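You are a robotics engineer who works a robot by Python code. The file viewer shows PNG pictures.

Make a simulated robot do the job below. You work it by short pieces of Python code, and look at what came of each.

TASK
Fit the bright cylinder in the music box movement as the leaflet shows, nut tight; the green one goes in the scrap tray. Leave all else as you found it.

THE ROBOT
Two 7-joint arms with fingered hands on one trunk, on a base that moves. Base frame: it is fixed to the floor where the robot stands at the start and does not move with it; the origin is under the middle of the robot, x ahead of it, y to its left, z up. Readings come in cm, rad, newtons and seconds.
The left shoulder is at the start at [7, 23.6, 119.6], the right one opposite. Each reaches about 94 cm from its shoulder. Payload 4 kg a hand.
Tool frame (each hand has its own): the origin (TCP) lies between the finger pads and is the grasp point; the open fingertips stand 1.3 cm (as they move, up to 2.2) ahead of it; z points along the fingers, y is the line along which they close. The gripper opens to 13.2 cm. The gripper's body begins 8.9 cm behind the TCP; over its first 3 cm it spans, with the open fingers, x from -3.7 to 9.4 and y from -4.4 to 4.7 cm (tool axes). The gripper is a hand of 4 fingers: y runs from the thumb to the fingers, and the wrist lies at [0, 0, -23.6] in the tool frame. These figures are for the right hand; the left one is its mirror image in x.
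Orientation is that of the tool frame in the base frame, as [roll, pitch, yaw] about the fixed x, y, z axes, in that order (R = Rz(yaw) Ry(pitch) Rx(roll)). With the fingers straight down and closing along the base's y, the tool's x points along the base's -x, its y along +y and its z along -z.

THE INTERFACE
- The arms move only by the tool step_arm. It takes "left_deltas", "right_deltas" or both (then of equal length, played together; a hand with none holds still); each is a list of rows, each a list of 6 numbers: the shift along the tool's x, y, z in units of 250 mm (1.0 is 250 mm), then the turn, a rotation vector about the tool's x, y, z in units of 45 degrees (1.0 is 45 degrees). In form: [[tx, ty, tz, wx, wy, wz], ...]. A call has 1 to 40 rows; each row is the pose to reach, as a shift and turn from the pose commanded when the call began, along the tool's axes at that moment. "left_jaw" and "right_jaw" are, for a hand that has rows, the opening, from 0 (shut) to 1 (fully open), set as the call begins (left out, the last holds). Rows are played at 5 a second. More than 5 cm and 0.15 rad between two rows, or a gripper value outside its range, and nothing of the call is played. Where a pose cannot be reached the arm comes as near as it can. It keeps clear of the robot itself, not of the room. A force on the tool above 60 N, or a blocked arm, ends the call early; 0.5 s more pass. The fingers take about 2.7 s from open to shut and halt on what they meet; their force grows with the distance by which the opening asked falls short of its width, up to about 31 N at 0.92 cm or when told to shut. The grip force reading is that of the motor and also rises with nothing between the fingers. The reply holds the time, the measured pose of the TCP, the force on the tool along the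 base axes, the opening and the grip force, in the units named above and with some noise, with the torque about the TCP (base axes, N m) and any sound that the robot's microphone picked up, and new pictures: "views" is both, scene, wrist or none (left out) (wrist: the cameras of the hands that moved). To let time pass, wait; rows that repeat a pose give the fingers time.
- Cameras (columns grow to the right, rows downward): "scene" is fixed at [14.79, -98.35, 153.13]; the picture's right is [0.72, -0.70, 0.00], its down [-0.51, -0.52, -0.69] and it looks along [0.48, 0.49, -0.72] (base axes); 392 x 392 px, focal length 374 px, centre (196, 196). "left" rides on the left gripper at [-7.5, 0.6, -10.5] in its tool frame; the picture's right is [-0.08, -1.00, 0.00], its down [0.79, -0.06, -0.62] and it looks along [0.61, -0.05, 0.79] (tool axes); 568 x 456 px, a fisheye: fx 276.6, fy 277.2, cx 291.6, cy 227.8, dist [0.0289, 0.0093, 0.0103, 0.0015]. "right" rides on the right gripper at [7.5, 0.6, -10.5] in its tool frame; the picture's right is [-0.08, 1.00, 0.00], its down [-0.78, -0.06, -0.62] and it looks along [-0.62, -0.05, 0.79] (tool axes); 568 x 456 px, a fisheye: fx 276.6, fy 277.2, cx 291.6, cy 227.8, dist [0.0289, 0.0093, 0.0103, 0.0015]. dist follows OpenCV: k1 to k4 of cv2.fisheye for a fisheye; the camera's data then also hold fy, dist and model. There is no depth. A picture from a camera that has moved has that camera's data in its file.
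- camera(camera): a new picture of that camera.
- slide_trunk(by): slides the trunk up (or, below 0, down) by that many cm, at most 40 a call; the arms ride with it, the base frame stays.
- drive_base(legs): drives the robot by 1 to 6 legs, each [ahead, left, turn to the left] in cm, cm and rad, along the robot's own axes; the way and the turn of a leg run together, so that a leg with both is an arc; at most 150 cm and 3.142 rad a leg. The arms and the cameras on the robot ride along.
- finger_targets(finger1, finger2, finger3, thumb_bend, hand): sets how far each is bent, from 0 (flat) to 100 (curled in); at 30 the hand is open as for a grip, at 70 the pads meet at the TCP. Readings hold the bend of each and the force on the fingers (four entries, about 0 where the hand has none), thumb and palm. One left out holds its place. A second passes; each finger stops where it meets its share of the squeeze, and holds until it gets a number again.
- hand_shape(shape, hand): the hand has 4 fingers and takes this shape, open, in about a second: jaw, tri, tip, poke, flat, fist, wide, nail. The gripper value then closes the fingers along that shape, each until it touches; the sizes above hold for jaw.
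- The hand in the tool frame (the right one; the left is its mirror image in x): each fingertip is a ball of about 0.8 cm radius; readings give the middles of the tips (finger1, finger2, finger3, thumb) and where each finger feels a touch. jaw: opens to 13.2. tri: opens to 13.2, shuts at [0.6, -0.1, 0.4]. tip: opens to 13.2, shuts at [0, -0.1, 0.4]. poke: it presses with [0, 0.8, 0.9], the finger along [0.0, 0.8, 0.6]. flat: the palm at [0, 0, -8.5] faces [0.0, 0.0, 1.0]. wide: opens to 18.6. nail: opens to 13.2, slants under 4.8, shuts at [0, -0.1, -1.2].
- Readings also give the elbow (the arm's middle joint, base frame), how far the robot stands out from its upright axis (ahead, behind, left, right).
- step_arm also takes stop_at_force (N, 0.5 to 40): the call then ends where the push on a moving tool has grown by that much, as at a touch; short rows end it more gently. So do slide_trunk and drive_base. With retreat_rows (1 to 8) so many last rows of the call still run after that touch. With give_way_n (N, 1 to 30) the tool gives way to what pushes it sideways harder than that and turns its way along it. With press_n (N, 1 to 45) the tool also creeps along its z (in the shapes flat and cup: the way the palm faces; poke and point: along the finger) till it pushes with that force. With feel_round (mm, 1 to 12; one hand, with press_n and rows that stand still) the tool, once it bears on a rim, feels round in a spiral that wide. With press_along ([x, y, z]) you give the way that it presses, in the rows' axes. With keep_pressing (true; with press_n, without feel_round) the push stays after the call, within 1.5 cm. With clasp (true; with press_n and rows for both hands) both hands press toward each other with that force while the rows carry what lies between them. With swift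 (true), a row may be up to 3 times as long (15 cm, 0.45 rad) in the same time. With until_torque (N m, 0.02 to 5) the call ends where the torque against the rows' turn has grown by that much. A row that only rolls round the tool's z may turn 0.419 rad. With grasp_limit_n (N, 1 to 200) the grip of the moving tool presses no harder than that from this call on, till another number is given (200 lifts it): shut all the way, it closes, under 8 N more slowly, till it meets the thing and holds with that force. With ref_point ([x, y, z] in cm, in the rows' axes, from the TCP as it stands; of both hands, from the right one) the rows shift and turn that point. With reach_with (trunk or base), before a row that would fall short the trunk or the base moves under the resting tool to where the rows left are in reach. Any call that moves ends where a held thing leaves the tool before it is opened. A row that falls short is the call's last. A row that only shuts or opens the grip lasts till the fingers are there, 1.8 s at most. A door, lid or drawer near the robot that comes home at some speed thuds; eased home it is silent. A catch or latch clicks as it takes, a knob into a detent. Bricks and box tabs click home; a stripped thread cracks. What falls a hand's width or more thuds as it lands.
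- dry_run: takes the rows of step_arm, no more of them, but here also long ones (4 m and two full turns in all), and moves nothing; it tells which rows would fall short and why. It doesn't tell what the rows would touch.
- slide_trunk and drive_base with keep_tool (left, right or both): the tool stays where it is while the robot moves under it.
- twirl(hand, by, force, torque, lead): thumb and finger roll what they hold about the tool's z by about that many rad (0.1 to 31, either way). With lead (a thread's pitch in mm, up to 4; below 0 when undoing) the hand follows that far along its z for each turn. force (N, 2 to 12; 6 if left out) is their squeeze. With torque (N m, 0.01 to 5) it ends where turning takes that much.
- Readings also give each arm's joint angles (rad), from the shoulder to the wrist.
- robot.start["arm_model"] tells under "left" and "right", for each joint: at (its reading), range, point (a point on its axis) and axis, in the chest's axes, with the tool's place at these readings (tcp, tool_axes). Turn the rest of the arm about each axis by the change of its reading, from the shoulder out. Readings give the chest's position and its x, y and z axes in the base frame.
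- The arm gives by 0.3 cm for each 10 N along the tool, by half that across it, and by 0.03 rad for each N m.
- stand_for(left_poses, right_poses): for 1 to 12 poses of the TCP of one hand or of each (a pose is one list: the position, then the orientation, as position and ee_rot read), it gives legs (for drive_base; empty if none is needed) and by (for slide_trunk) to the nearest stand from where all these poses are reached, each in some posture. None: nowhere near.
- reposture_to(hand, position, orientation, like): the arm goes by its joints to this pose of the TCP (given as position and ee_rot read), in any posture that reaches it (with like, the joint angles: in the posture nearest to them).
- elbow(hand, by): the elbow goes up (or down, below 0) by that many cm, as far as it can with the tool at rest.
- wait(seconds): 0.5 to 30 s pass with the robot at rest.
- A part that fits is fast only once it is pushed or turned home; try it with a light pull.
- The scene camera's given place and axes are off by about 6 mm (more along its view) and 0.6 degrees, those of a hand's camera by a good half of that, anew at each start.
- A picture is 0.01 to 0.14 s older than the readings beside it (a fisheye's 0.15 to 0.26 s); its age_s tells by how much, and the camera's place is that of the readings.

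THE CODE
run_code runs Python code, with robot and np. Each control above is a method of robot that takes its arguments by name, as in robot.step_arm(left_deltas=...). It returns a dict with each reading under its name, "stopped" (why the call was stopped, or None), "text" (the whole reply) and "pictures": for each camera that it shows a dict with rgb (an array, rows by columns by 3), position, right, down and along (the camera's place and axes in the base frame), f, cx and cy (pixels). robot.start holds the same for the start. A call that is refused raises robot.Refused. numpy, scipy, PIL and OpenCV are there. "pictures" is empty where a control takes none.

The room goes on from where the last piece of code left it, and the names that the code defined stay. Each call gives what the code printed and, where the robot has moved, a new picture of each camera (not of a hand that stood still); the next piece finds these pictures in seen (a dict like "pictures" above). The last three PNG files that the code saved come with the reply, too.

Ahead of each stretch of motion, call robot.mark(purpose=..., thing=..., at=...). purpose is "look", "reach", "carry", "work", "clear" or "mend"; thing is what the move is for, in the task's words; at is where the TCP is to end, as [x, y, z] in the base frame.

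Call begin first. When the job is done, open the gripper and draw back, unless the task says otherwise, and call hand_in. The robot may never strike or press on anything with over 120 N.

Request:
begin()

```text
The code runs in /workdir/runs/start0.
time_s: 0.0
left_position: [48.51, -0.23, 95.67]
left_ee_rot: [-3.141, 0.0, 3.141]
left_ft_force: [0.2, -0.6, 0.6]
left_moment: [0.02, -0.01, -0.02]
left_grip_width: 13.16
left_grasp_force: 0.0
left_shape: jaw
left_bend: [30.0, 30.0, 30.0, 30.0]
left_finger forces: [0.1, 0.0, 0.0, 0.0, 0.0, 0.1]
left_fingertips: [[-2.34, 7.4, 0.52], [-0.01, 7.37, 0.5], [2.32, 7.42, 0.52], [-0.09, -7.55, 0.41]]
left_joint angles: [1.862, 0.199, -1.7, 1.705, -1.461, 0.272, -1.639]
left_elbow: [40.55, 27.47, 129.28]
right_position: [41.33, -45.89, 98.15]
right_ee_rot: [3.14, -0.002, 3.142]
right_ft_force: [0.4, -0.6, 0.3]
right_moment: [-0.03, 0.01, -0.01]
right_grip_width: 13.19
right_grasp_force: 0.1
right_shape: jaw
right_bend: [30.0, 30.0, 30.0, 30.0]
right_finger forces: [0.0, 0.0, 0.1, 0.0, 0.0, 0.0]
right_fingertips: [[2.3, 7.47, 0.55], [0.08, 7.36, 0.49], [-2.3, 7.31, 0.5], [-0.01, -7.58, 0.48]]
right_joint angles: [-0.192, 2.159, 0.072, 2.04, -1.155, 0.438, 0.642]
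right_elbow: [14.05, -52.38, 138.14]
trunk travel left (down, up): [-67.5, 26.5]
robot x, y, heading: [-0.35, -0.05, 0.004]
stands out: [58.5, 28.8, 33.1, 60.9]
chest position: [0.38, -0.07, 119.54]
chest axes: [[1.0, 0.0, -0.0032], [0.0, 1.0, 0.0016], [0.0032, -0.0016, 1.0]]
at 0 s; pictures: scene, right, left
```

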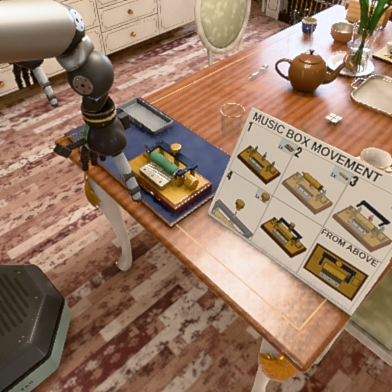

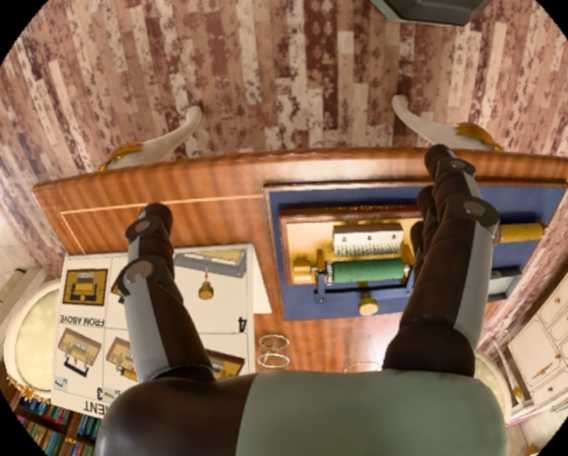

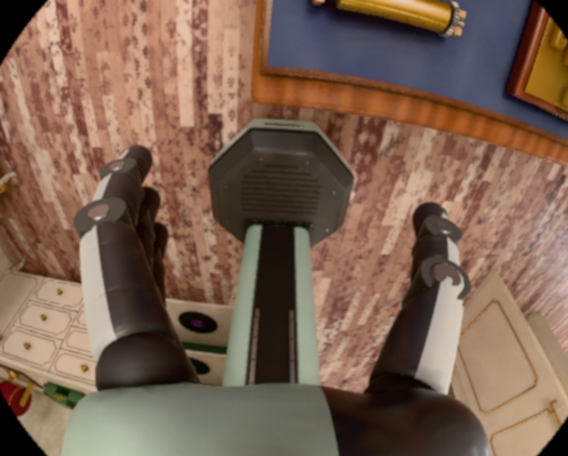

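```python
from PIL import Image
import os, json
print(os.getcwd(), os.listdir('.'))
print(robot.start.keys())
P=robot.start['pictures']
for k,v in P.items():
    print(k,{a:b for a,b in v.items() if a!='rgb'}, v['rgb'].shape)
def crop(rgb,box,s,name):
    im=Image.fromarray(rgb.astype(np.uint8)).crop(box)
    im=im.resize((int(im.width*s),int(im.height*s)),Image.LANCZOS); im.save(name); return im
crop(P['scene']['rgb'],(200,95,392,325),5,'a.png')
crop(P['scene']['rgb'],(50,80,250,240),5,'b.png')
crop(P['right']['rgb'],(250,170,568,340),4,'c.png')
print(robot.start['arm_model'])
```

```text
/workdir/runs/start0 ['now.json', '.link', '.new', '.mark', '.shown', 'printed.txt', 'pics']
dict_keys(['stopped', 'text', 'time_s', 'left_position', 'left_ee_rot', 'left_ft_force', 'left_moment', 'left_grip_width', 'left_grasp_force', 'left_shape', 'left_bend', 'left_finger forces', 'left_fingertips', 'left_joint angles', 'left_elbow', 'right_position', 'right_ee_rot', 'right_ft_force', 'right_moment', 'right_grip_width', 'right_grasp_force', 'right_shape', 'right_bend', 'right_finger forces', 'right_fingertips', 'right_joint angles', 'right_elbow', 'trunk travel left (down, up)', 'robot x, y, heading', 'stands out', 'chest position', 'chest axes', 'pictures', 'arm_model'])
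scene {'position': array([ 14.79, -98.35, 153.13]), 'right': array([ 0.7154, -0.6987,  0.    ]), 'down': array([-0.5054, -0.5174, -0.6905]), 'along': array([ 0.4825,  0.494 , -0.7233]), 'f': 373.6, 'cx': 196.0, 'cy': 196.0, 'age_s': 0.113} (392, 392, 3)
right {'position': array([ 33.92, -45.18, 108.57]), 'right': array([7.830e-02, 9.969e-01, 9.000e-04]), 'down': array([ 0.7852, -0.0623,  0.6161]), 'along': array([ 0.6143, -0.0475, -0.7876]), 'f': 276.6, 'cx': 291.6, 'cy': 227.8, 'fy': 277.2, 'dist': array([0.0289, 0.0093, 0.0103, 0.0015]), 'model': 'fisheye', 'age_s': 0.169} (456, 568, 3)
left {'position': array([ 56.  ,   0.38, 106.11]), 'right': array([ 0.0783, -0.9969, -0.0015]), 'down': array([-0.7841, -0.0625,  0.6175]), 'along': array([-0.6157, -0.0472, -0.7866]), 'f': 276.6, 'cx': 291.6, 'cy': 227.8, 'fy': 277.2, 'dist': array([0.0289, 0.0093, 0.0103, 0.0015]), 'model': 'fisheye', 'age_s': 0.219} (456, 568, 3)
{'left': {'at': [1.86244, 0.19914, -1.70047, 1.70571, -1.46084, 0.2721, -1.63834], 'range': [[-1.15192, 2.96706], [-0.40143, 2.56563], [-2.56563, 2.56563], [0.03491, 2.51327], [-1.46608, 1.46608], [-2.00713, 2.00713], [-3.00197, 3.00197]], 'point': [[6.62, 16.42, 0.02], [6.62, 23.74, 0.01], [16.4, 25.81, 2.98], [39.91, 27.58, 9.69], [45.64, 0.05, 7.66], [47.78, 0.18, 0.11], [47.81, 0.16, -5.39]], 'axis': [[0.0, -1.0, 0.0016], [-0.2906, 0.0016, 0.9568], [-0.9379, -0.1983, -0.2846], [0.2637, 0.1253, -0.9564], [-0.9597, -0.0657, -0.2732], [-0.0675, 0.9977, -0.0027], [-0.0049, 0.0024, 1.0]], 'slides': [False, False, False, False, False, False, False], 'tcp': [47.9, 0.12, -23.52], 'tool_axes': [[-1.0, 0.0, -0.0049], [0.0, 1.0, -0.0024], [0.0049, -0.0024, -1.0]]}, 'right': {'at': [-0.19199, 2.15827, 0.07103, 2.04012, -1.15523, 0.4379, 0.64315], 'range': [[-1.15192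, 2.96706], [-0.40143, 2.56563], [-2.56563, 2.56563], [0.03491, 2.51327], [-1.46608, 1.46608], [-2.00713, 2.00713], [-3.00197, 3.00197]], 'point': [[6.62, -16.03, 0.08], [6.62, -23.36, 0.09], [7.7, -32.02, 5.77], [13.34, -52.12, 18.64], [38.48, -42.87, 9.84], [40.52, -45.55, 2.75], [40.55, -45.56, -2.75]], 'axis': [[0.0, -1.0, 0.0016], [-0.9822, 0.0003, 0.1876], [0.104, -0.8314, 0.5458], [0.086, 0.5542, 0.8279], [0.5409, -0.7238, 0.4284], [0.8002, 0.5998, 0.0031], [0.0054, -0.002, -1.0]], 'slides': [False, False, False, False, False, False, False], 'tcp': [40.64, -45.6, -20.88], 'tool_axes': [[-1.0, -0.0001, -0.0054], [-0.0001, 1.0, -0.002], [0.0054, -0.002, -1.0]]}}
at 0 s; pictures: a.png, b.png, c.png
```

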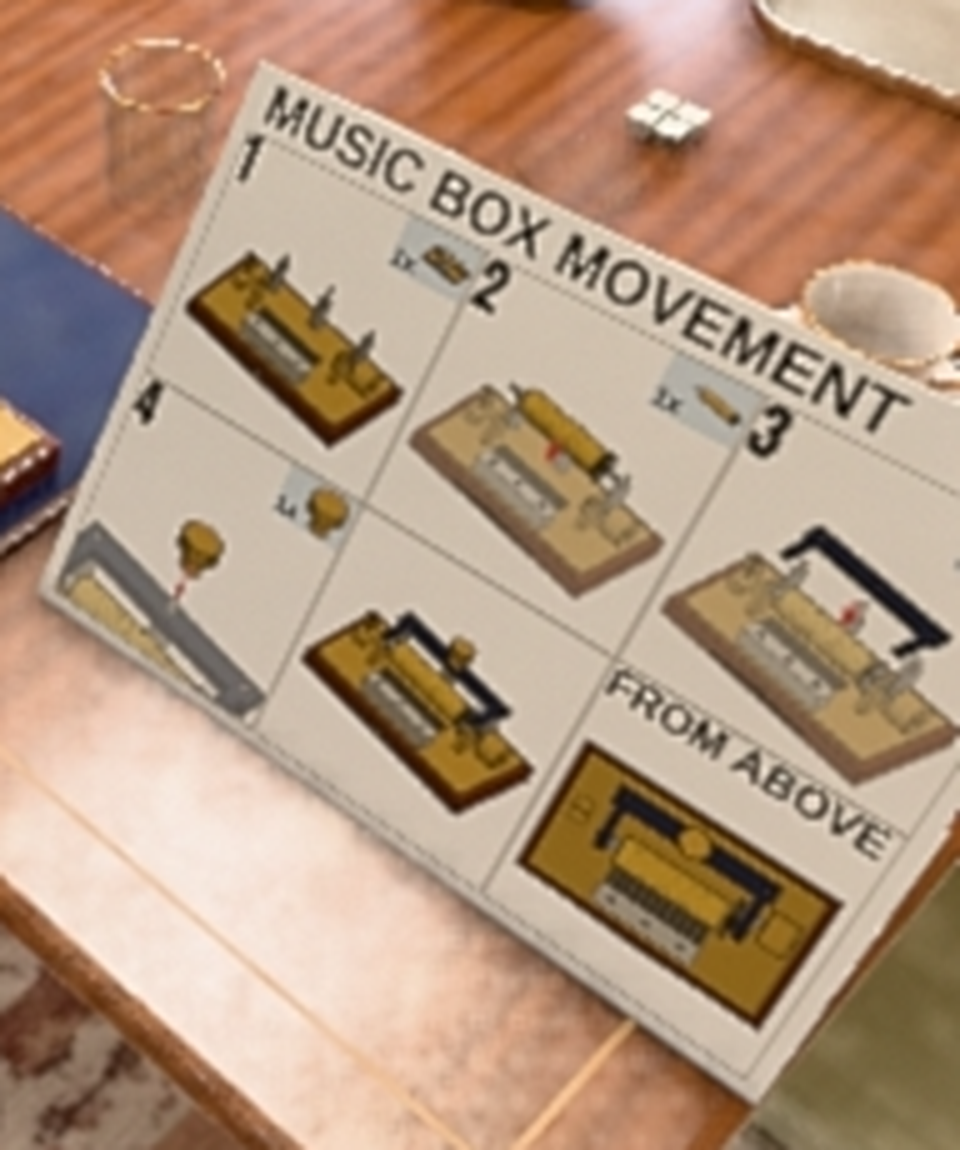

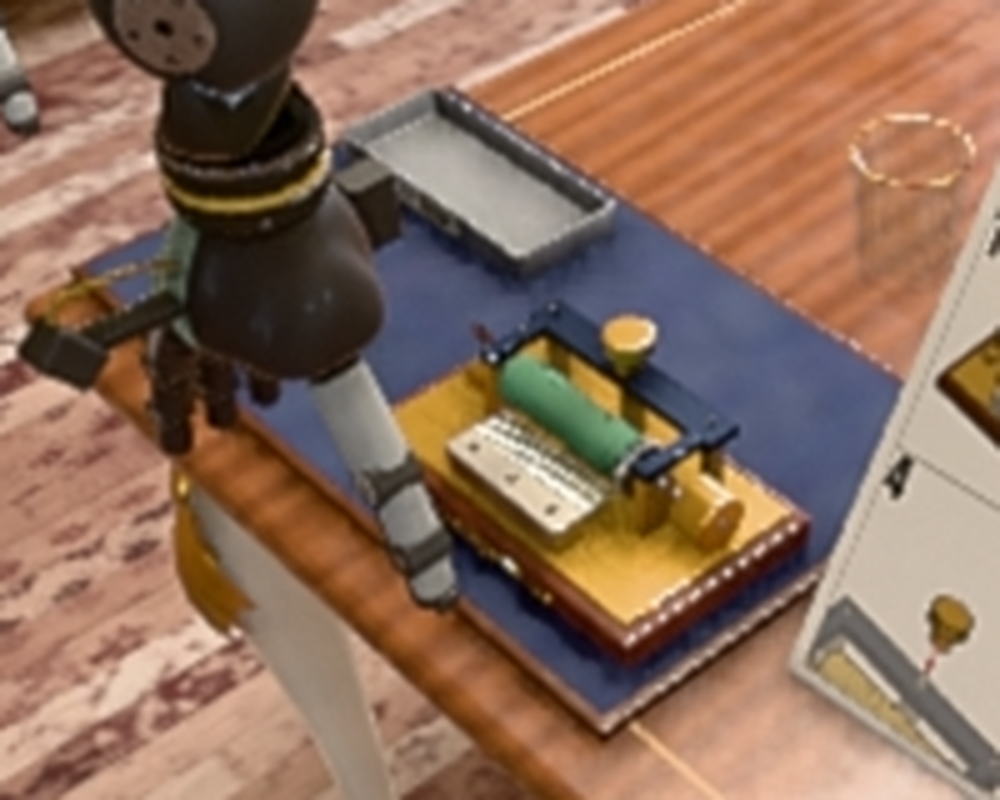

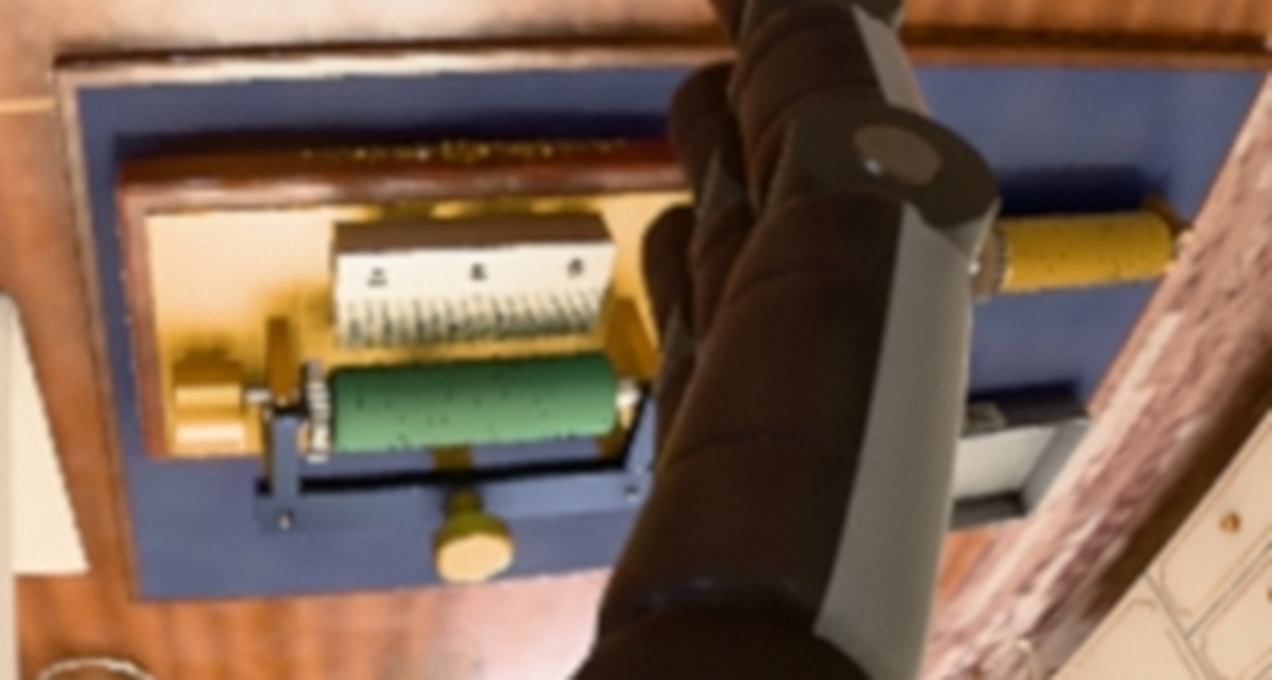

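```python
import cv2
from scipy.spatial.transform import Rotation as Rot
from scipy.optimize import least_squares
from PIL import ImageDraw
np.set_printoptions(precision=3,suppress=True,linewidth=160)
def avgcam(name,n=8):
    ims=[];ps=[]
    for i in range(n):
        r=robot.camera(camera=name); p=r['pictures'][name]; ims.append(p['rgb'].astype(float)); ps.append(p)
    q=dict(ps[-1]); q['rgb']=np.mean(ims,0)
    for k in ['position','right','down','along']:
        q[k]=np.mean([p[k] for p in ps],0)
    return q
def ray(c,u,v):
    x=(u-c['cx'])/c['f']; y=(v-c['cy'])/c.get('fy',c['f'])
    if c.get('model')=='fisheye':
        td=np.hypot(x,y); k=c['dist']; t=td
        for i in range(20):
            t2=t*t; f=t*(1+k[0]*t2+k[1]*t2**2+k[2]*t2**3+k[3]*t2**4)-td
            t-=f/(1+3*k[0]*t2+5*k[1]*t2**2+7*k[2]*t2**3+9*k[3]*t2**4)
        s=np.sin(t)/max(td,1e-9); d=np.array([x*s,y*s,np.cos(t)])
    else:
        d=np.array([x,y,1.]); d/=np.linalg.norm(d)
    w=d[0]*c['right']+d[1]*c['down']+d[2]*c['along']
    return w/np.linalg.norm(w)
def proj(c,X):
    X=np.asarray(X,float); D=X-c['position']
    x=D@c['right']; y=D@c['down']; z=D@c['along']
    if c.get('model')=='fisheye':
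        r=np.hypot(x,y); t=np.arctan2(r,z); k=c['dist']; t2=t*t
        td=t*(1+k[0]*t2+k[1]*t2**2+k[2]*t2**3+k[3]*t2**4); s=td/np.maximum(r,1e-9)
        return np.stack([c['cx']+c['f']*x*s,c['cy']+c['fy']*y*s],-1)
    return np.stack([c['cx']+c['f']*x/z,c['cy']+c['f']*y/z],-1)
def onz(c,u,v,z):
    d=ray(c,u,v); return c['position']+d*(z-c['position'][2])/d[2]
def tri(obs):
    A=np.zeros((3,3));b=np.zeros(3)
    for c,u,v in obs:
        d=ray(c,u,v);M=np.eye(3)-np.outer(d,d);A+=M;b+=M@c['position']
    X=np.linalg.solve(A,b)
    return X,[np.round(proj(c,X)-[u,v],1).tolist() for c,u,v in obs]
def zoom(c,box,s,name,pts=None,grid=10):
    im=Image.fromarray(np.clip(c['rgb'],0,255).astype(np.uint8)).crop(box)
    im=im.resize((int(im.width*s),int(im.height*s)),Image.BICUBIC)
    d=ImageDraw.Draw(im)
    if grid:
        for u in range((box[0]//grid+1)*grid,box[2],grid):
            x=(u-box[0]+.5)*s; d.line([(x,0),(x,8)],fill=(0,255,255)); d.text((x+2,8),str(u),fill=(0,255,255))
        for v in range((box[1]//grid+1)*grid,box[3],grid):
            y=(v-box[1]+.5)*s; d.line([(0,y),(8,y)],fill=(0,255,255)); d.text((10,y-5),str(v),fill=(0,255,255))
    if pts is not None:
        for p in pts:
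            u,v=proj(c,p); x=(u-box[0]+.5)*s;y=(v-box[1]+.5)*s
            d.line([(x-4,y),(x+4,y)],fill=(255,0,0)); d.line([(x,y-4),(x,y+4)],fill=(255,0,0))
    im.save(name)
def ortho(c,z,xr,yr,ppc,name=None,pts=None):
    # top view: up=+x, left=+y
    xs=np.arange(xr[1],xr[0],-1/ppc); ys=np.arange(yr[1],yr[0],-1/ppc)
    X,Y=np.meshgrid(xs,ys,indexing='ij'); G=np.stack([X,Y,np.full_like(X,z)],-1)
    uv=proj(c,G).astype(np.float32)
    o=cv2.remap(np.clip(c['rgb'],0,255).astype(np.float32),uv[...,0],uv[...,1],cv2.INTER_CUBIC)
    im=Image.fromarray(np.clip(o,0,255).astype(np.uint8)); d=ImageDraw.Draw(im)
    st=1 if ppc>=30 else 2 if ppc>=15 else 5
    for x in range(int(np.ceil(xr[0])),int(xr[1])+1):
        if x%st==0: r=(xr[1]-x)*ppc; d.line([(0,r),(8,r)],fill=(0,255,255)); d.text((10,r-5),str(x),fill=(0,255,255))
    for y in range(int(np.ceil(yr[0])),int(yr[1])+1):
        if y%st==0: r=(yr[1]-y)*ppc; d.line([(r,0),(r,8)],fill=(0,255,255)); d.text((r+2,8),str(y),fill=(0,255,255))
    if pts is not None:
        for p in pts:
            a=(yr[1]-p[1])*ppc;b=(xr[1]-p[0])*ppc
            d.line([(a-5,b),(a+5,b)],fill=(255,0,0)); d.line([(a,b-5),(a,b+5)],fill=(255,0,0))
    if name: im.save(name)
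    return im
S0=avgcam('scene',12);R0=avgcam('right',12);L0=avgcam('left',12)
zoom(S0,(110,125,225,230),10,'a.png')
zoom(R0,(260,180,440,330),7,'b.png')
zoom(L0,(240,0,568,170),4,'c.png')
```

```text
at 0 s; pictures: a.png, b.png, c.png
```

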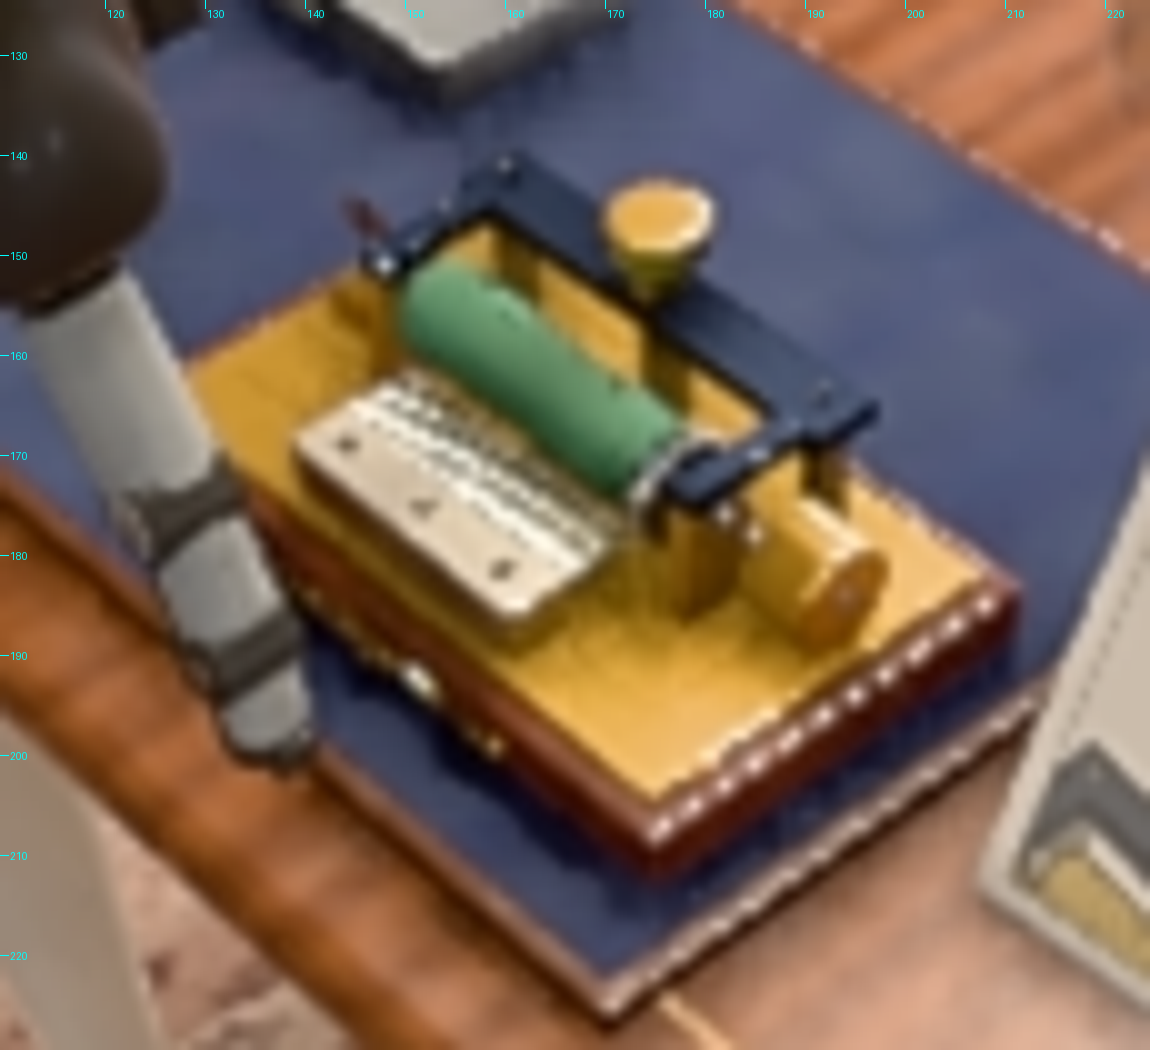

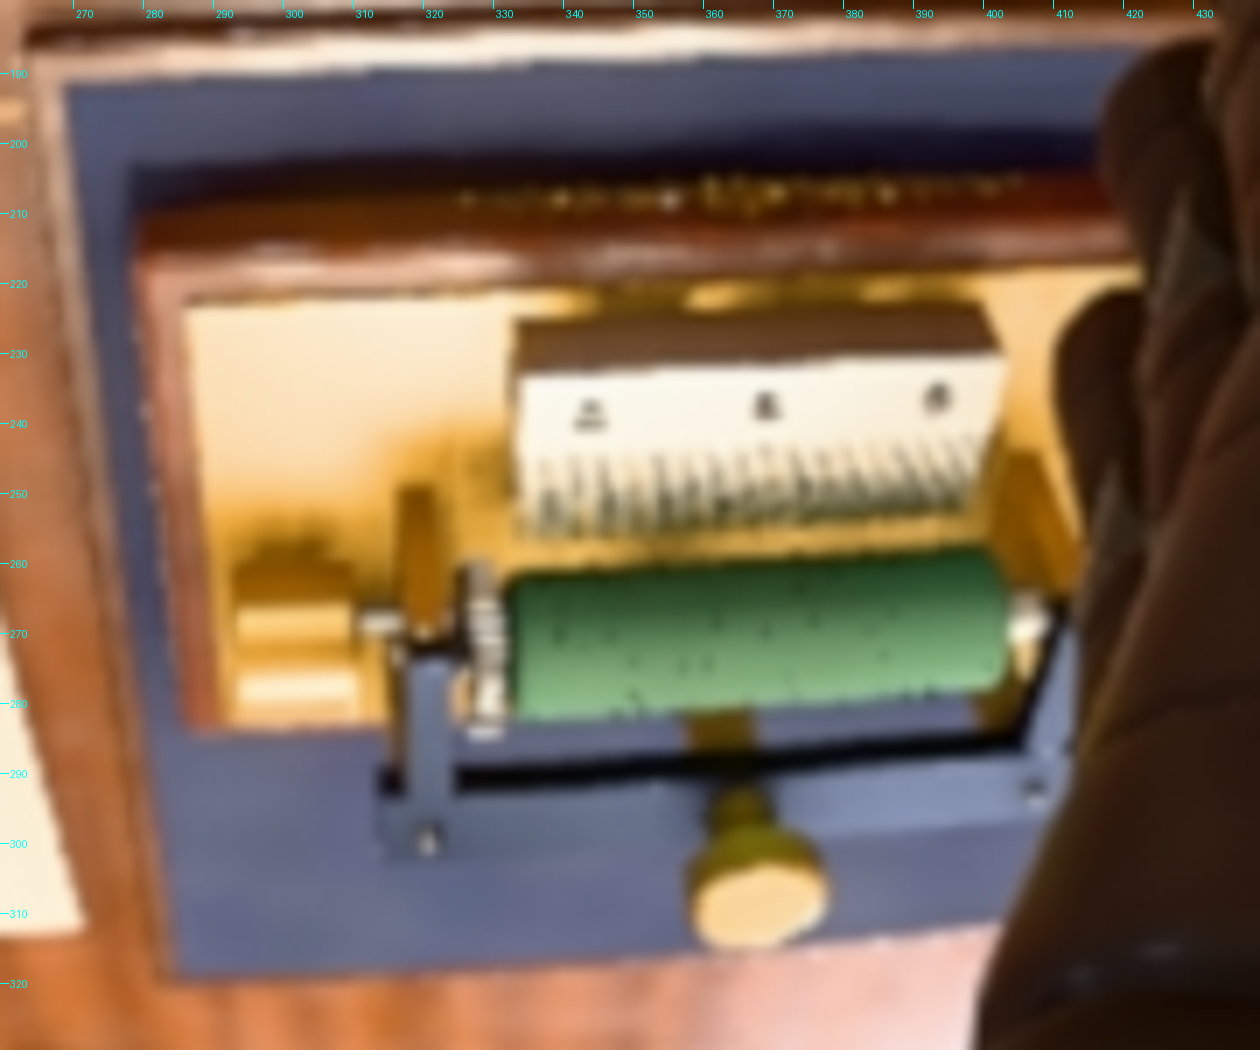

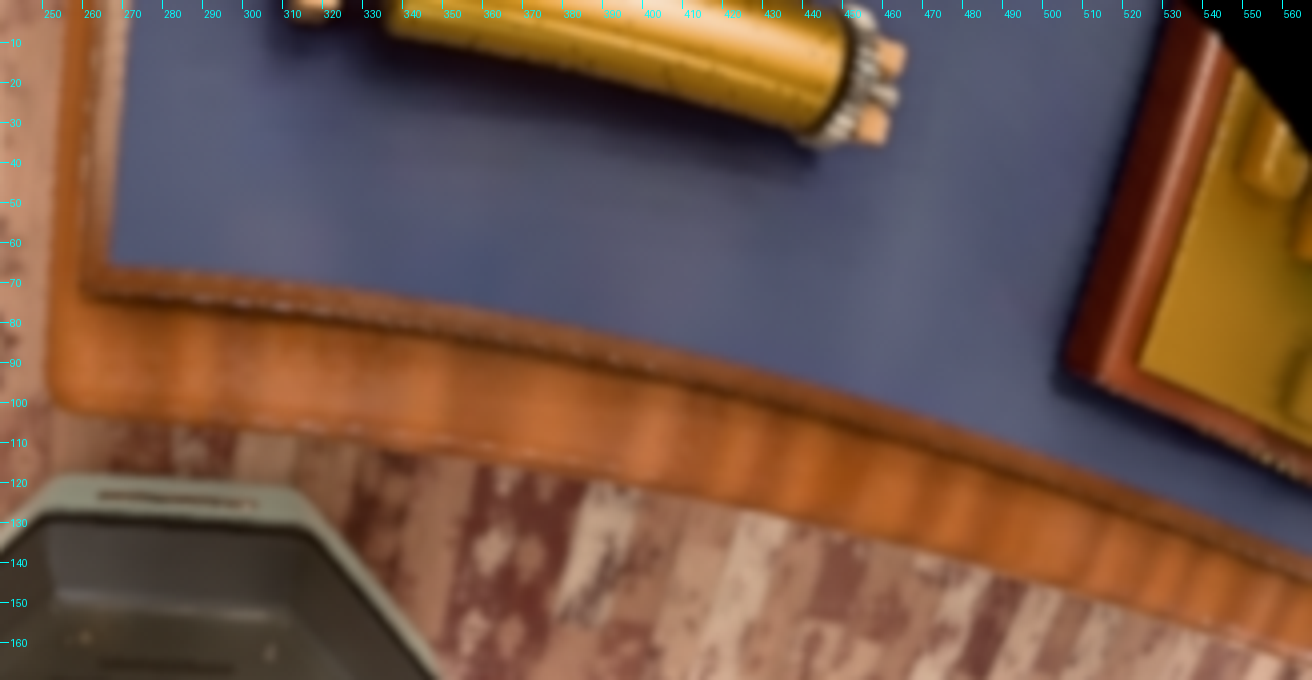

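```python
def px(box,s,x,y): return (box[0]+x/s-.5, box[1]+y/s-.5)
sb=lambda x,y:(S0,)+px((110,125),10,x,y)
rb=lambda x,y:(R0,)+px((260,180),7,x,y)
lb=lambda x,y:(L0,)+px((240,0),4,x,y)
for n,o in dict(nut=[sb(660,215),rb(760,906)],pinR=[sb(825,392),rb(428,840)],pinL=[sb(508,168),rb(1035,790)],
  s1=[sb(502,570),rb(590,415)],s2=[sb(424,505),rb(767,406)],s3=[sb(348,443),rb(937,397)],
  plate=[sb(655,800),rb(186,305)],mat=[sb(607,978),rb(62,86)],comb=[sb(512,615),rb(520,376)],comb2=[sb(298,442),rb(1005,354)]).items():
    print(n,*tri(o))
zoom(S0,(205,100,392,320),6,'a.png',grid=0)
zoom(R0,(40,230,280,420),5,'b.png',grid=0)
zoom(R0,(470,170,568,320),7,'c.png')
```

```text
nut [ 67.475 -36.296  86.797] [[0.2, 3.6], [3.7, 5.7]]
pinR [ 67.082 -43.094  84.789] [[-0.4, 3.6], [3.0, 6.1]]
pinL [ 67.601 -29.497  84.494] [[0.4, 3.6], [4.0, 5.4]]
s1 [ 57.685 -40.032  82.458] [[-1.1, 3.2], [2.3, 6.7]]
s2 [ 57.806 -36.642  82.441] [[-0.9, 3.3], [2.6, 6.8]]
s3 [ 57.942 -33.223  82.381] [[-0.8, 3.3], [2.8, 6.7]]
plate [ 56.276 -47.429  80.245] [[-1.5, 3.0], [1.6, 6.6]]
mat [ 52.529 -49.516  78.132] [[-1.7, 2.5], [0.9, 6.0]]
comb [ 56.843 -41.343  82.266] [[-1.2, 3.2], [2.2, 6.9]]
comb2 [ 57.173 -31.918  82.12 ] [[-0.8, 3.2], [2.7, 6.4]]
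at 0 s; pictures: a.png, b.png, c.png
```

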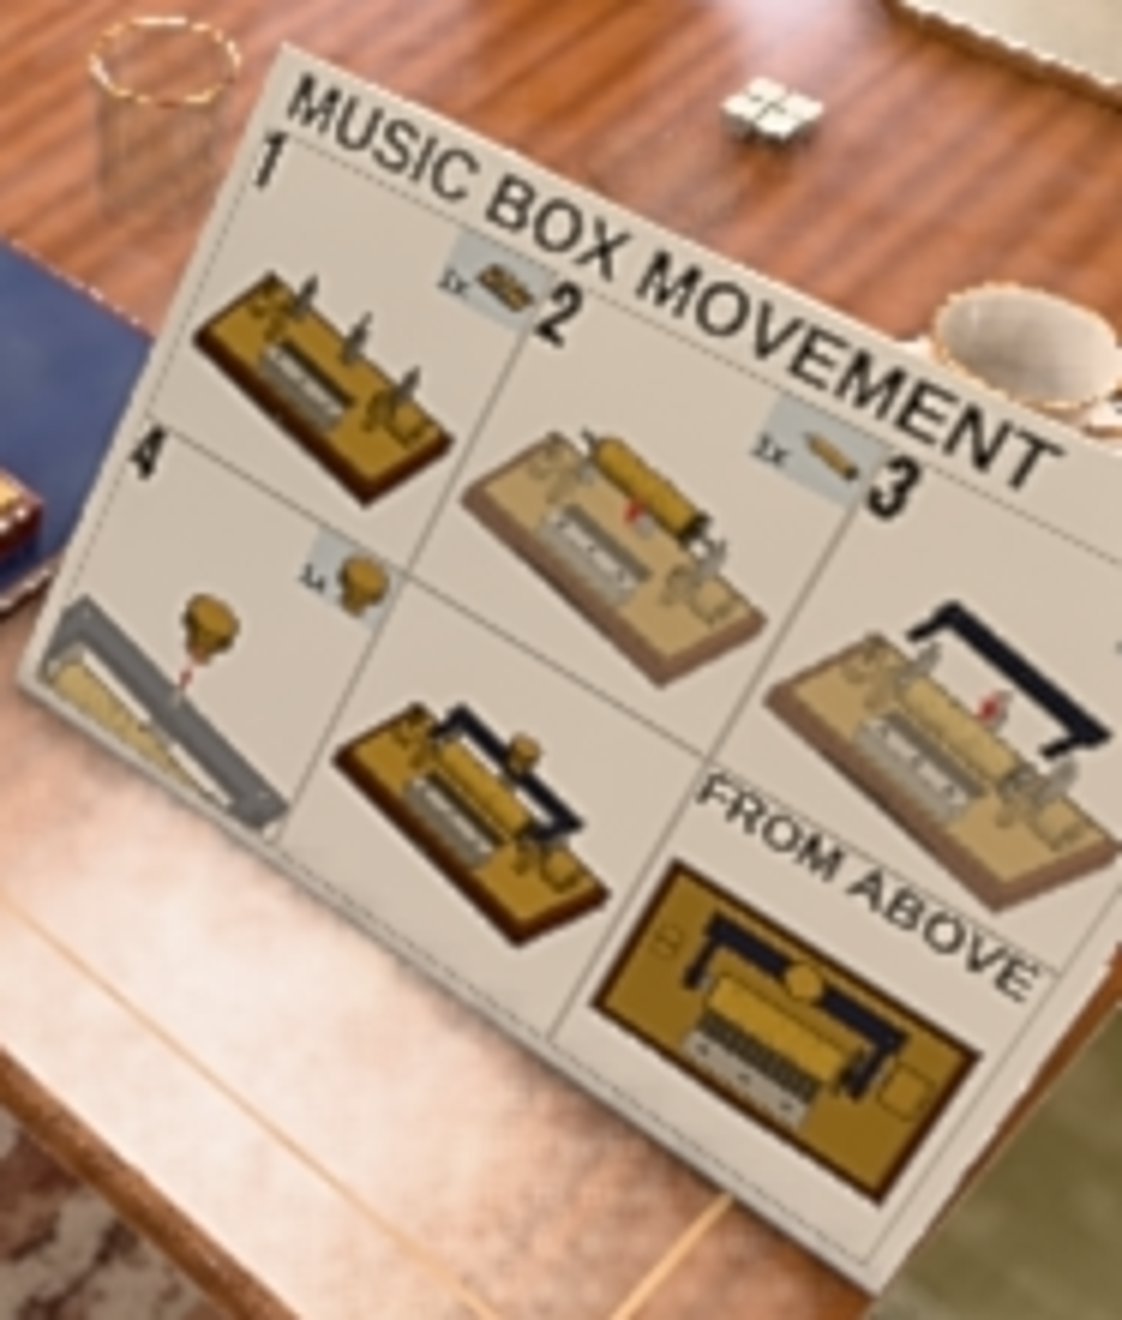

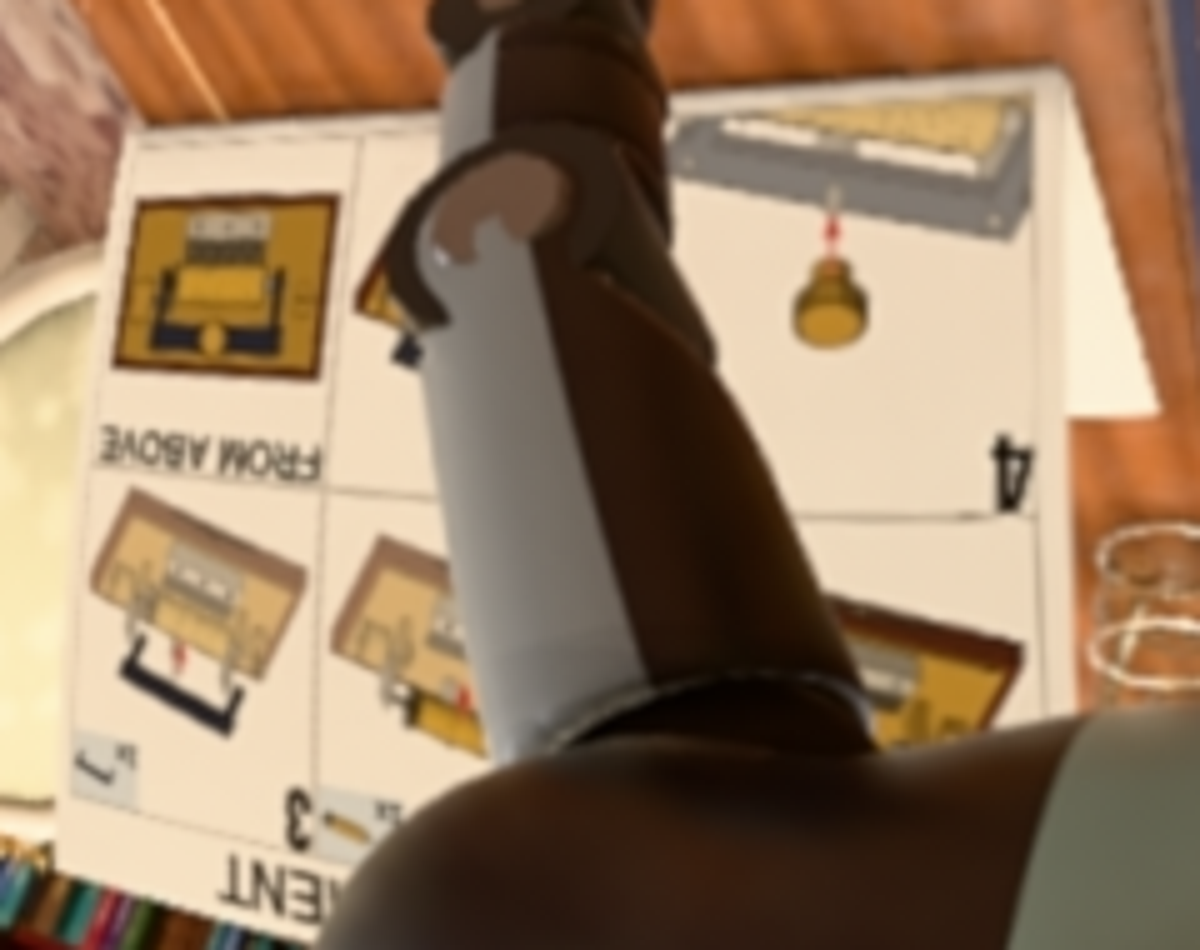

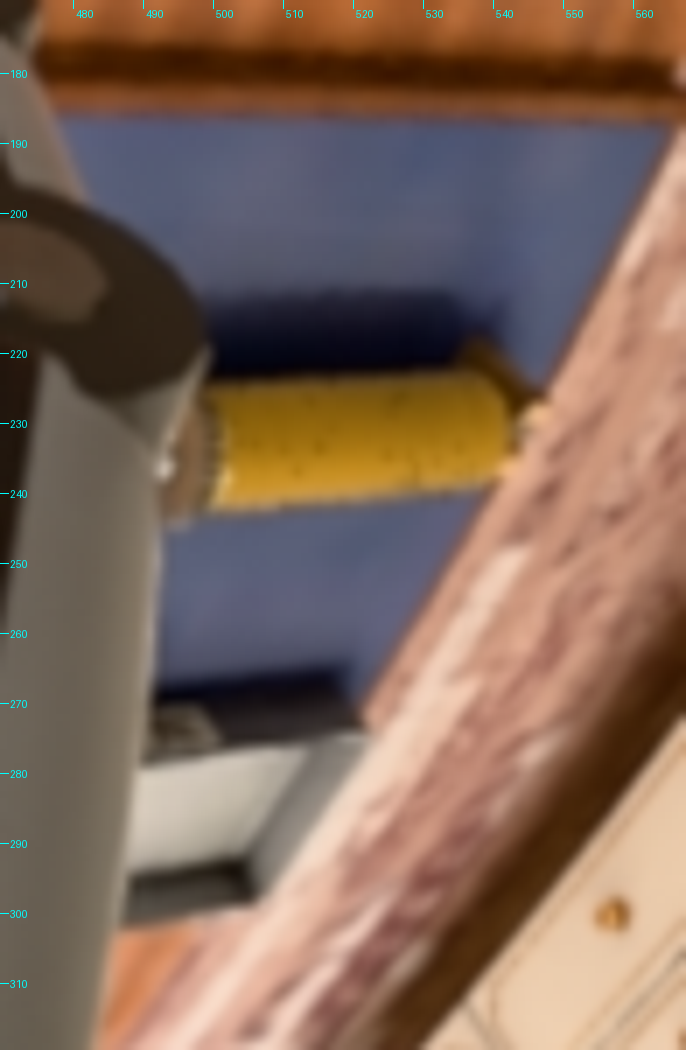

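```python
ortho(S0,77.5,(44,92),(-100,8),10,'a.png')
ortho(R0,78,(44,92),(-100,8),10,'b.png')
ortho(L0,78,(44,70),(-40,8),20,'c.png')
print('feet',onz(R0,195,110,2),onz(R0,398,100,2), 'base front',onz(L0,280,120,25),onz(L0,280,120,15))
def Rz_tool(yang):
    # fingers down, tool y points along base angle yang (deg)
    a=np.radians(yang); y=np.array([np.cos(a),np.sin(a),0]); z=np.array([0,0,-1.]); return np.stack([np.cross(y,z),y,z],1)
def eul(R): return Rot.from_matrix(R).as_euler('xyz').tolist()
lp=[[63.3,-35,83]+eul(Rz_tool(180)),[63.3,-35,95]+eul(Rz_tool(180)),[73,-10,80]+eul(Rz_tool(180)),[60,-8,80]+eul(Rz_tool(180))]
rp=[[67.5,-36.3,86]+eul(Rz_tool(0)),[67.5,-36.3,95]+eul(Rz_tool(0)),[74,-36.3,79]+eul(Rz_tool(0))]
print(robot.stand_for(left_poses=lp,right_poses=rp)['text'])
print(robot.stand_for(right_poses=rp)['text'])
```

```text
feet [ 55.364 -84.969   2.   ] [57.179 -5.148  2.   ] base front [32.622  2.11  25.   ] [29.74   2.323 15.   ]
legs: [[15.0, -22.5, 0.0]]
by: 0.0
legs: [[15.0, 0.0, 0.0]]
by: 0.0
at 0 s; pictures: scene, a.png, b.png, c.png
```

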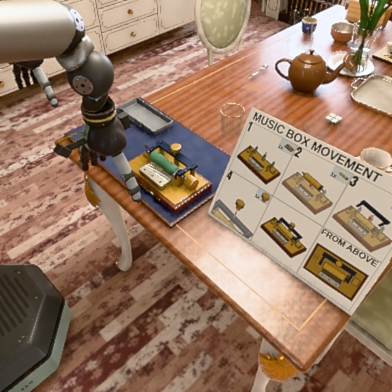

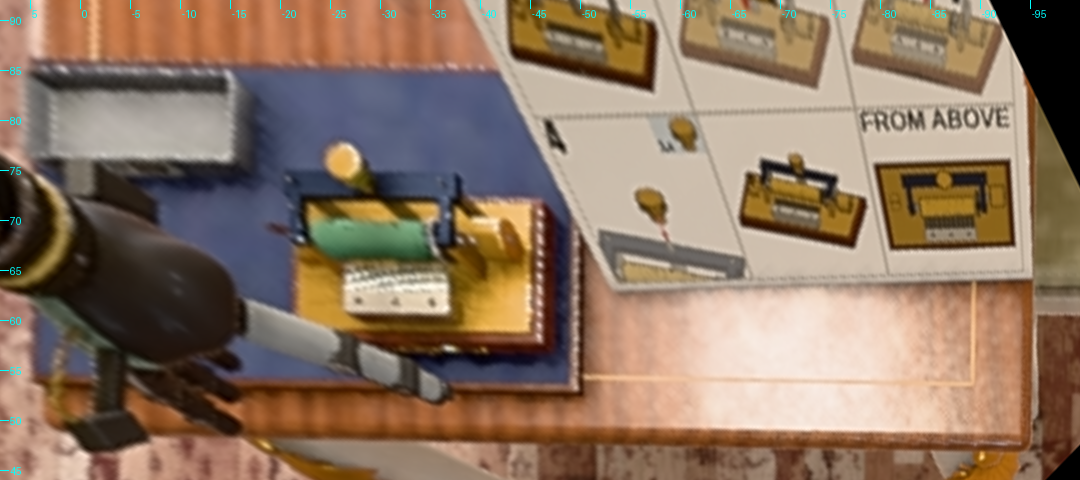

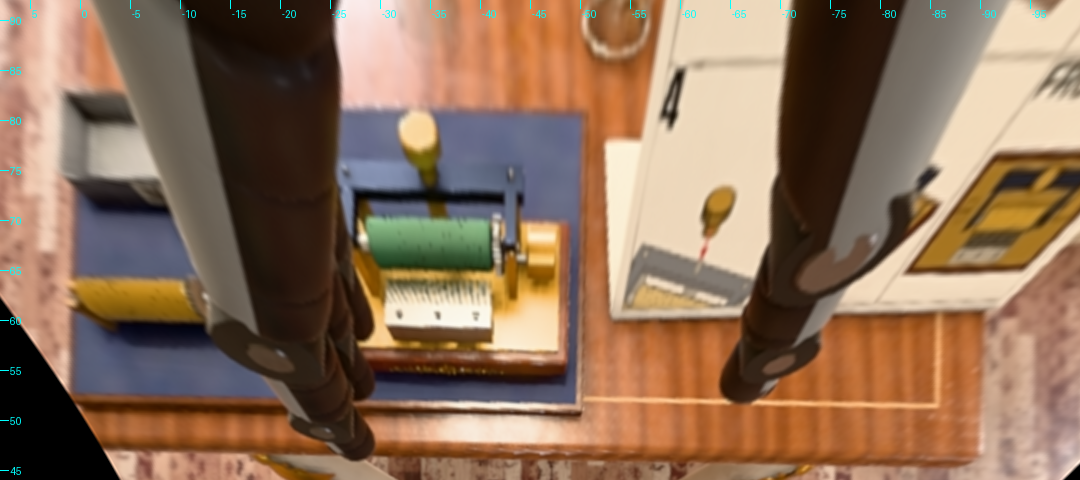

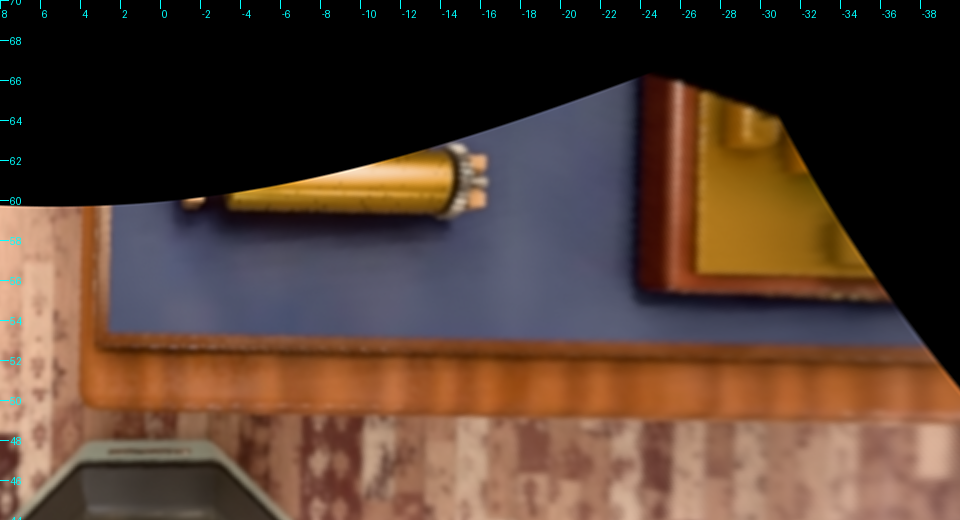

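```python
AM=robot.start['arm_model']
def fk(hand,q):
    m=AM[hand]; R=np.eye(3); t=np.zeros(3); pts=[]
    for i in range(7):
        a=np.array(m['axis'][i]); a=a/np.linalg.norm(a); p=np.array(m['point'][i])
        pts.append(R@p+t)
        Ri=Rot.from_rotvec(a*(q[i]-m['at'][i])).as_matrix()
        t=R@(p-Ri@p)+t; R=R@Ri
    return R@np.array(m['tcp'])+t, R@np.array(m['tool_axes']).T, pts
def ik(hand,p,R,chest,q0,w=0.02):
    rg=np.array(AM[hand]['range']); mid=rg.mean(1); half=(rg[:,1]-rg[:,0])/2
    def f(q):
        a,B,_=fk(hand,q)
        return np.r_[(a+chest-p),30*Rot.from_matrix(B@R.T).as_rotvec(),w*5*((q-mid)/half)**3,w*(q-q0)]
    s=least_squares(f,np.clip(q0,rg[:,0]+1e-3,rg[:,1]-1e-3),bounds=(rg[:,0],rg[:,1]))
    return s.x,np.linalg.norm(s.fun[:6]),fk(hand,s.x)[2][3]+chest
for ch in ([15.4,-22.5,119.5],[19,-25,119.5],[19,-25,127],[20,-28,124]):
    ch=np.array(ch);print(ch)
    for p,ya in (([63.3,-35,83],180),([63.3,-35,93],180),([76,-8,80],180),([61,-8,81],180),([63.3,-35,83],0)):
        q,e,el=ik('left',np.array(p),Rz_tool(ya),ch,np.array(AM['left']['at'])); print('  L',p,ya,q.round(2),round(e,2),el.round(0))
    for p,ya in (([67.5,-36.3,86],0),([67.5,-36.3,86],90),([74,-36,79],0),([55,-58,97],0)):
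        q,e,el=ik('right',np.array(p),Rz_tool(ya),ch,np.array(AM['right']['at'])); print('  R',p,ya,q.round(2),round(e,2),el.round(0))
```

```text
[ 15.4 -22.5 119.5]
  L [63.3, -35, 83] 180 [ 1.75 -0.23 -2.    1.32 -1.15  0.28  0.  ] 0.0 [ 55.  -9. 124.]
  L [63.3, -35, 93] 180 [ 2.01 -0.21 -2.    1.41 -1.12  0.51  0.08] 0.0 [ 53.  -9. 133.]
  L [76, -8, 80] 180 [ 1.68  0.31 -2.07  1.29 -1.15  0.23 -0.57] 0.0 [ 56.   9. 122.]
  L [61, -8, 81] 180 [ 1.77  0.53 -2.08  1.96 -1.13  0.02 -0.18] 0.0 [ 53.  16. 124.]
  L [63.3, -35, 83] 0 [ 1.89 -0.29 -2.19  1.38 -0.91  0.43 -2.99] 0.0 [ 53. -11. 128.]
  R [67.5, -36.3, 86] 0 [-1.15  2.57  0.94  1.91 -1.01  0.19  2.86] 3.92 [ 51. -63. 130.]
  R [67.5, -36.3, 86] 90 [-1.15  2.57  0.94  1.91 -1.01  0.19  1.29] 3.93 [ 51. -63. 130.]
  R [74, -36, 79] 0 [-1.15  2.57  0.75  1.82 -0.75  0.16  2.77] 9.38 [ 51. -63. 130.]
  R [55, -58, 97] 0 [-0.37  2.22  0.32  2.25 -1.09  0.38  2.57] 0.0 [ 33. -73. 139.]
[ 19.  -25.  119.5]
  L [63.3, -35, 83] 180 [ 1.78 -0.14 -1.99  1.55 -1.12  0.22  0.13] 0.0 [ 59.  -9. 125.]
  L [63.3, -35, 93] 180 [ 2.04 -0.12 -1.96  1.63 -1.09  0.44  0.19] 0.0 [ 57.  -8. 134.]
  L [76, -8, 80] 180 [ 1.7   0.44 -2.07  1.49 -1.14  0.16 -0.52] 0.0 [ 58.  11. 122.]
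  L [61, -8, 81] 180 [ 1.78  0.63 -2.09  2.1  -1.14 -0.05 -0.15] 0.0 [ 55.  17. 124.]
  L [63.3, -35, 83] 0 [ 1.9  -0.2  -2.13  1.58 -0.94  0.32 -2.92] 0.0 [ 58. -11. 129.]
  R [67.5, -36.3, 86] 0 [-1.15  2.57  0.98  2.02 -1.01  0.15  2.96] 4.29 [ 54. -65. 131.]
  R [67.5, -36.3, 86] 90 [-1.15  2.57  0.98  2.02 -1.01  0.15  1.39] 4.3 [ 54. -65. 131.]
  R [74, -36, 79] 0 [-1.15  2.57  0.77  1.91 -0.76  0.12  2.84] 9.3 [ 54. -65. 130.]
  R [55, -58, 97] 0 [-0.31  2.2   0.33  2.4  -1.08  0.37  2.69] 0.0 [ 35. -76. 139.]
[ 19 -25 127]
  L [63.3, -35, 83] 180 [ 1.56 -0.15 -1.99  1.42 -1.15  0.06  0.02] 0.0 [ 60.  -9. 126.]
  L [63.3, -35, 93] 180 [ 1.85 -0.14 -1.99  1.58 -1.11  0.27  0.15] 0.0 [ 59.  -9. 135.]
  L [76, -8, 80] 180 [ 1.5   0.42 -1.99  1.36 -1.12  0.03 -0.62] 0.0 [ 58.  10. 124.]
  L [61, -8, 81] 180 [ 1.54  0.62 -2.04  1.97 -1.13 -0.21 -0.26] 0.0 [ 55.  17. 125.]
  L [63.3, -35, 83] 0 [ 1.71 -0.22 -2.18  1.47 -0.94  0.19 -3.  ] 0.0 [ 59. -11. 130.]
  R [67.5, -36.3, 86] 0 [-1.15  2.57  0.76  2.04 -0.77  0.06  2.93] 7.35 [ 54. -65. 137.]
  R [67.5, -36.3, 86] 90 [-1.15  2.57  0.76  2.04 -0.77  0.06  1.35] 7.36 [ 54. -65. 137.]
  R [74, -36, 79] 0 [-1.15  2.57  0.61  1.94 -0.57  0.06  2.81] 13.32 [ 54. -66. 137.]
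  R [55, -58, 97] 0 [-0.56  2.17  0.34  2.38 -1.    0.14  2.68] 0.0 [ 39. -76. 143.]
[ 20 -28 124]
  L [63.3, -35, 83] 180 [ 1.67 -0.07 -2.01  1.61 -1.12  0.09  0.1 ] 0.0 [ 61.  -9. 126.]
  L [63.3, -35, 93] 180 [ 1.94 -0.05 -1.98  1.73 -1.09  0.31  0.2 ] 0.0 [ 59.  -9. 136.]
  L [76, -8, 80] 180 [ 1.59  0.52 -2.02  1.48 -1.13  0.05 -0.6 ] 0.0 [ 58.  11. 123.]
  L [61, -8, 81] 180 [ 1.63  0.73 -2.06  2.08 -1.15 -0.17 -0.27] 0.0 [ 54.  17. 124.]
  L [63.3, -35, 83] 0 [ 1.79 -0.13 -2.16  1.64 -0.94  0.18 -2.95] 0.0 [ 60. -11. 130.]
  R [67.5, -36.3, 86] 0 [-1.15  2.57  0.87  2.08 -0.85  0.08  2.99] 7.58 [ 55. -68. 135.]
  R [67.5, -36.3, 86] 90 [-1.15  2.57  0.87  2.08 -0.85  0.08  1.42] 7.58 [ 55. -68. 135.]
  R [74, -36, 79] 0 [-1.15  2.57  0.7   1.97 -0.64  0.06  2.86] 12.92 [ 55. -69. 134.]
  R [55, -58, 97] 0 [-0.52  2.22  0.44  2.45 -1.03  0.21  2.82] 0.0 [ 40. -78. 142.]
at 0 s; pictures: none, as the robot has not moved
```

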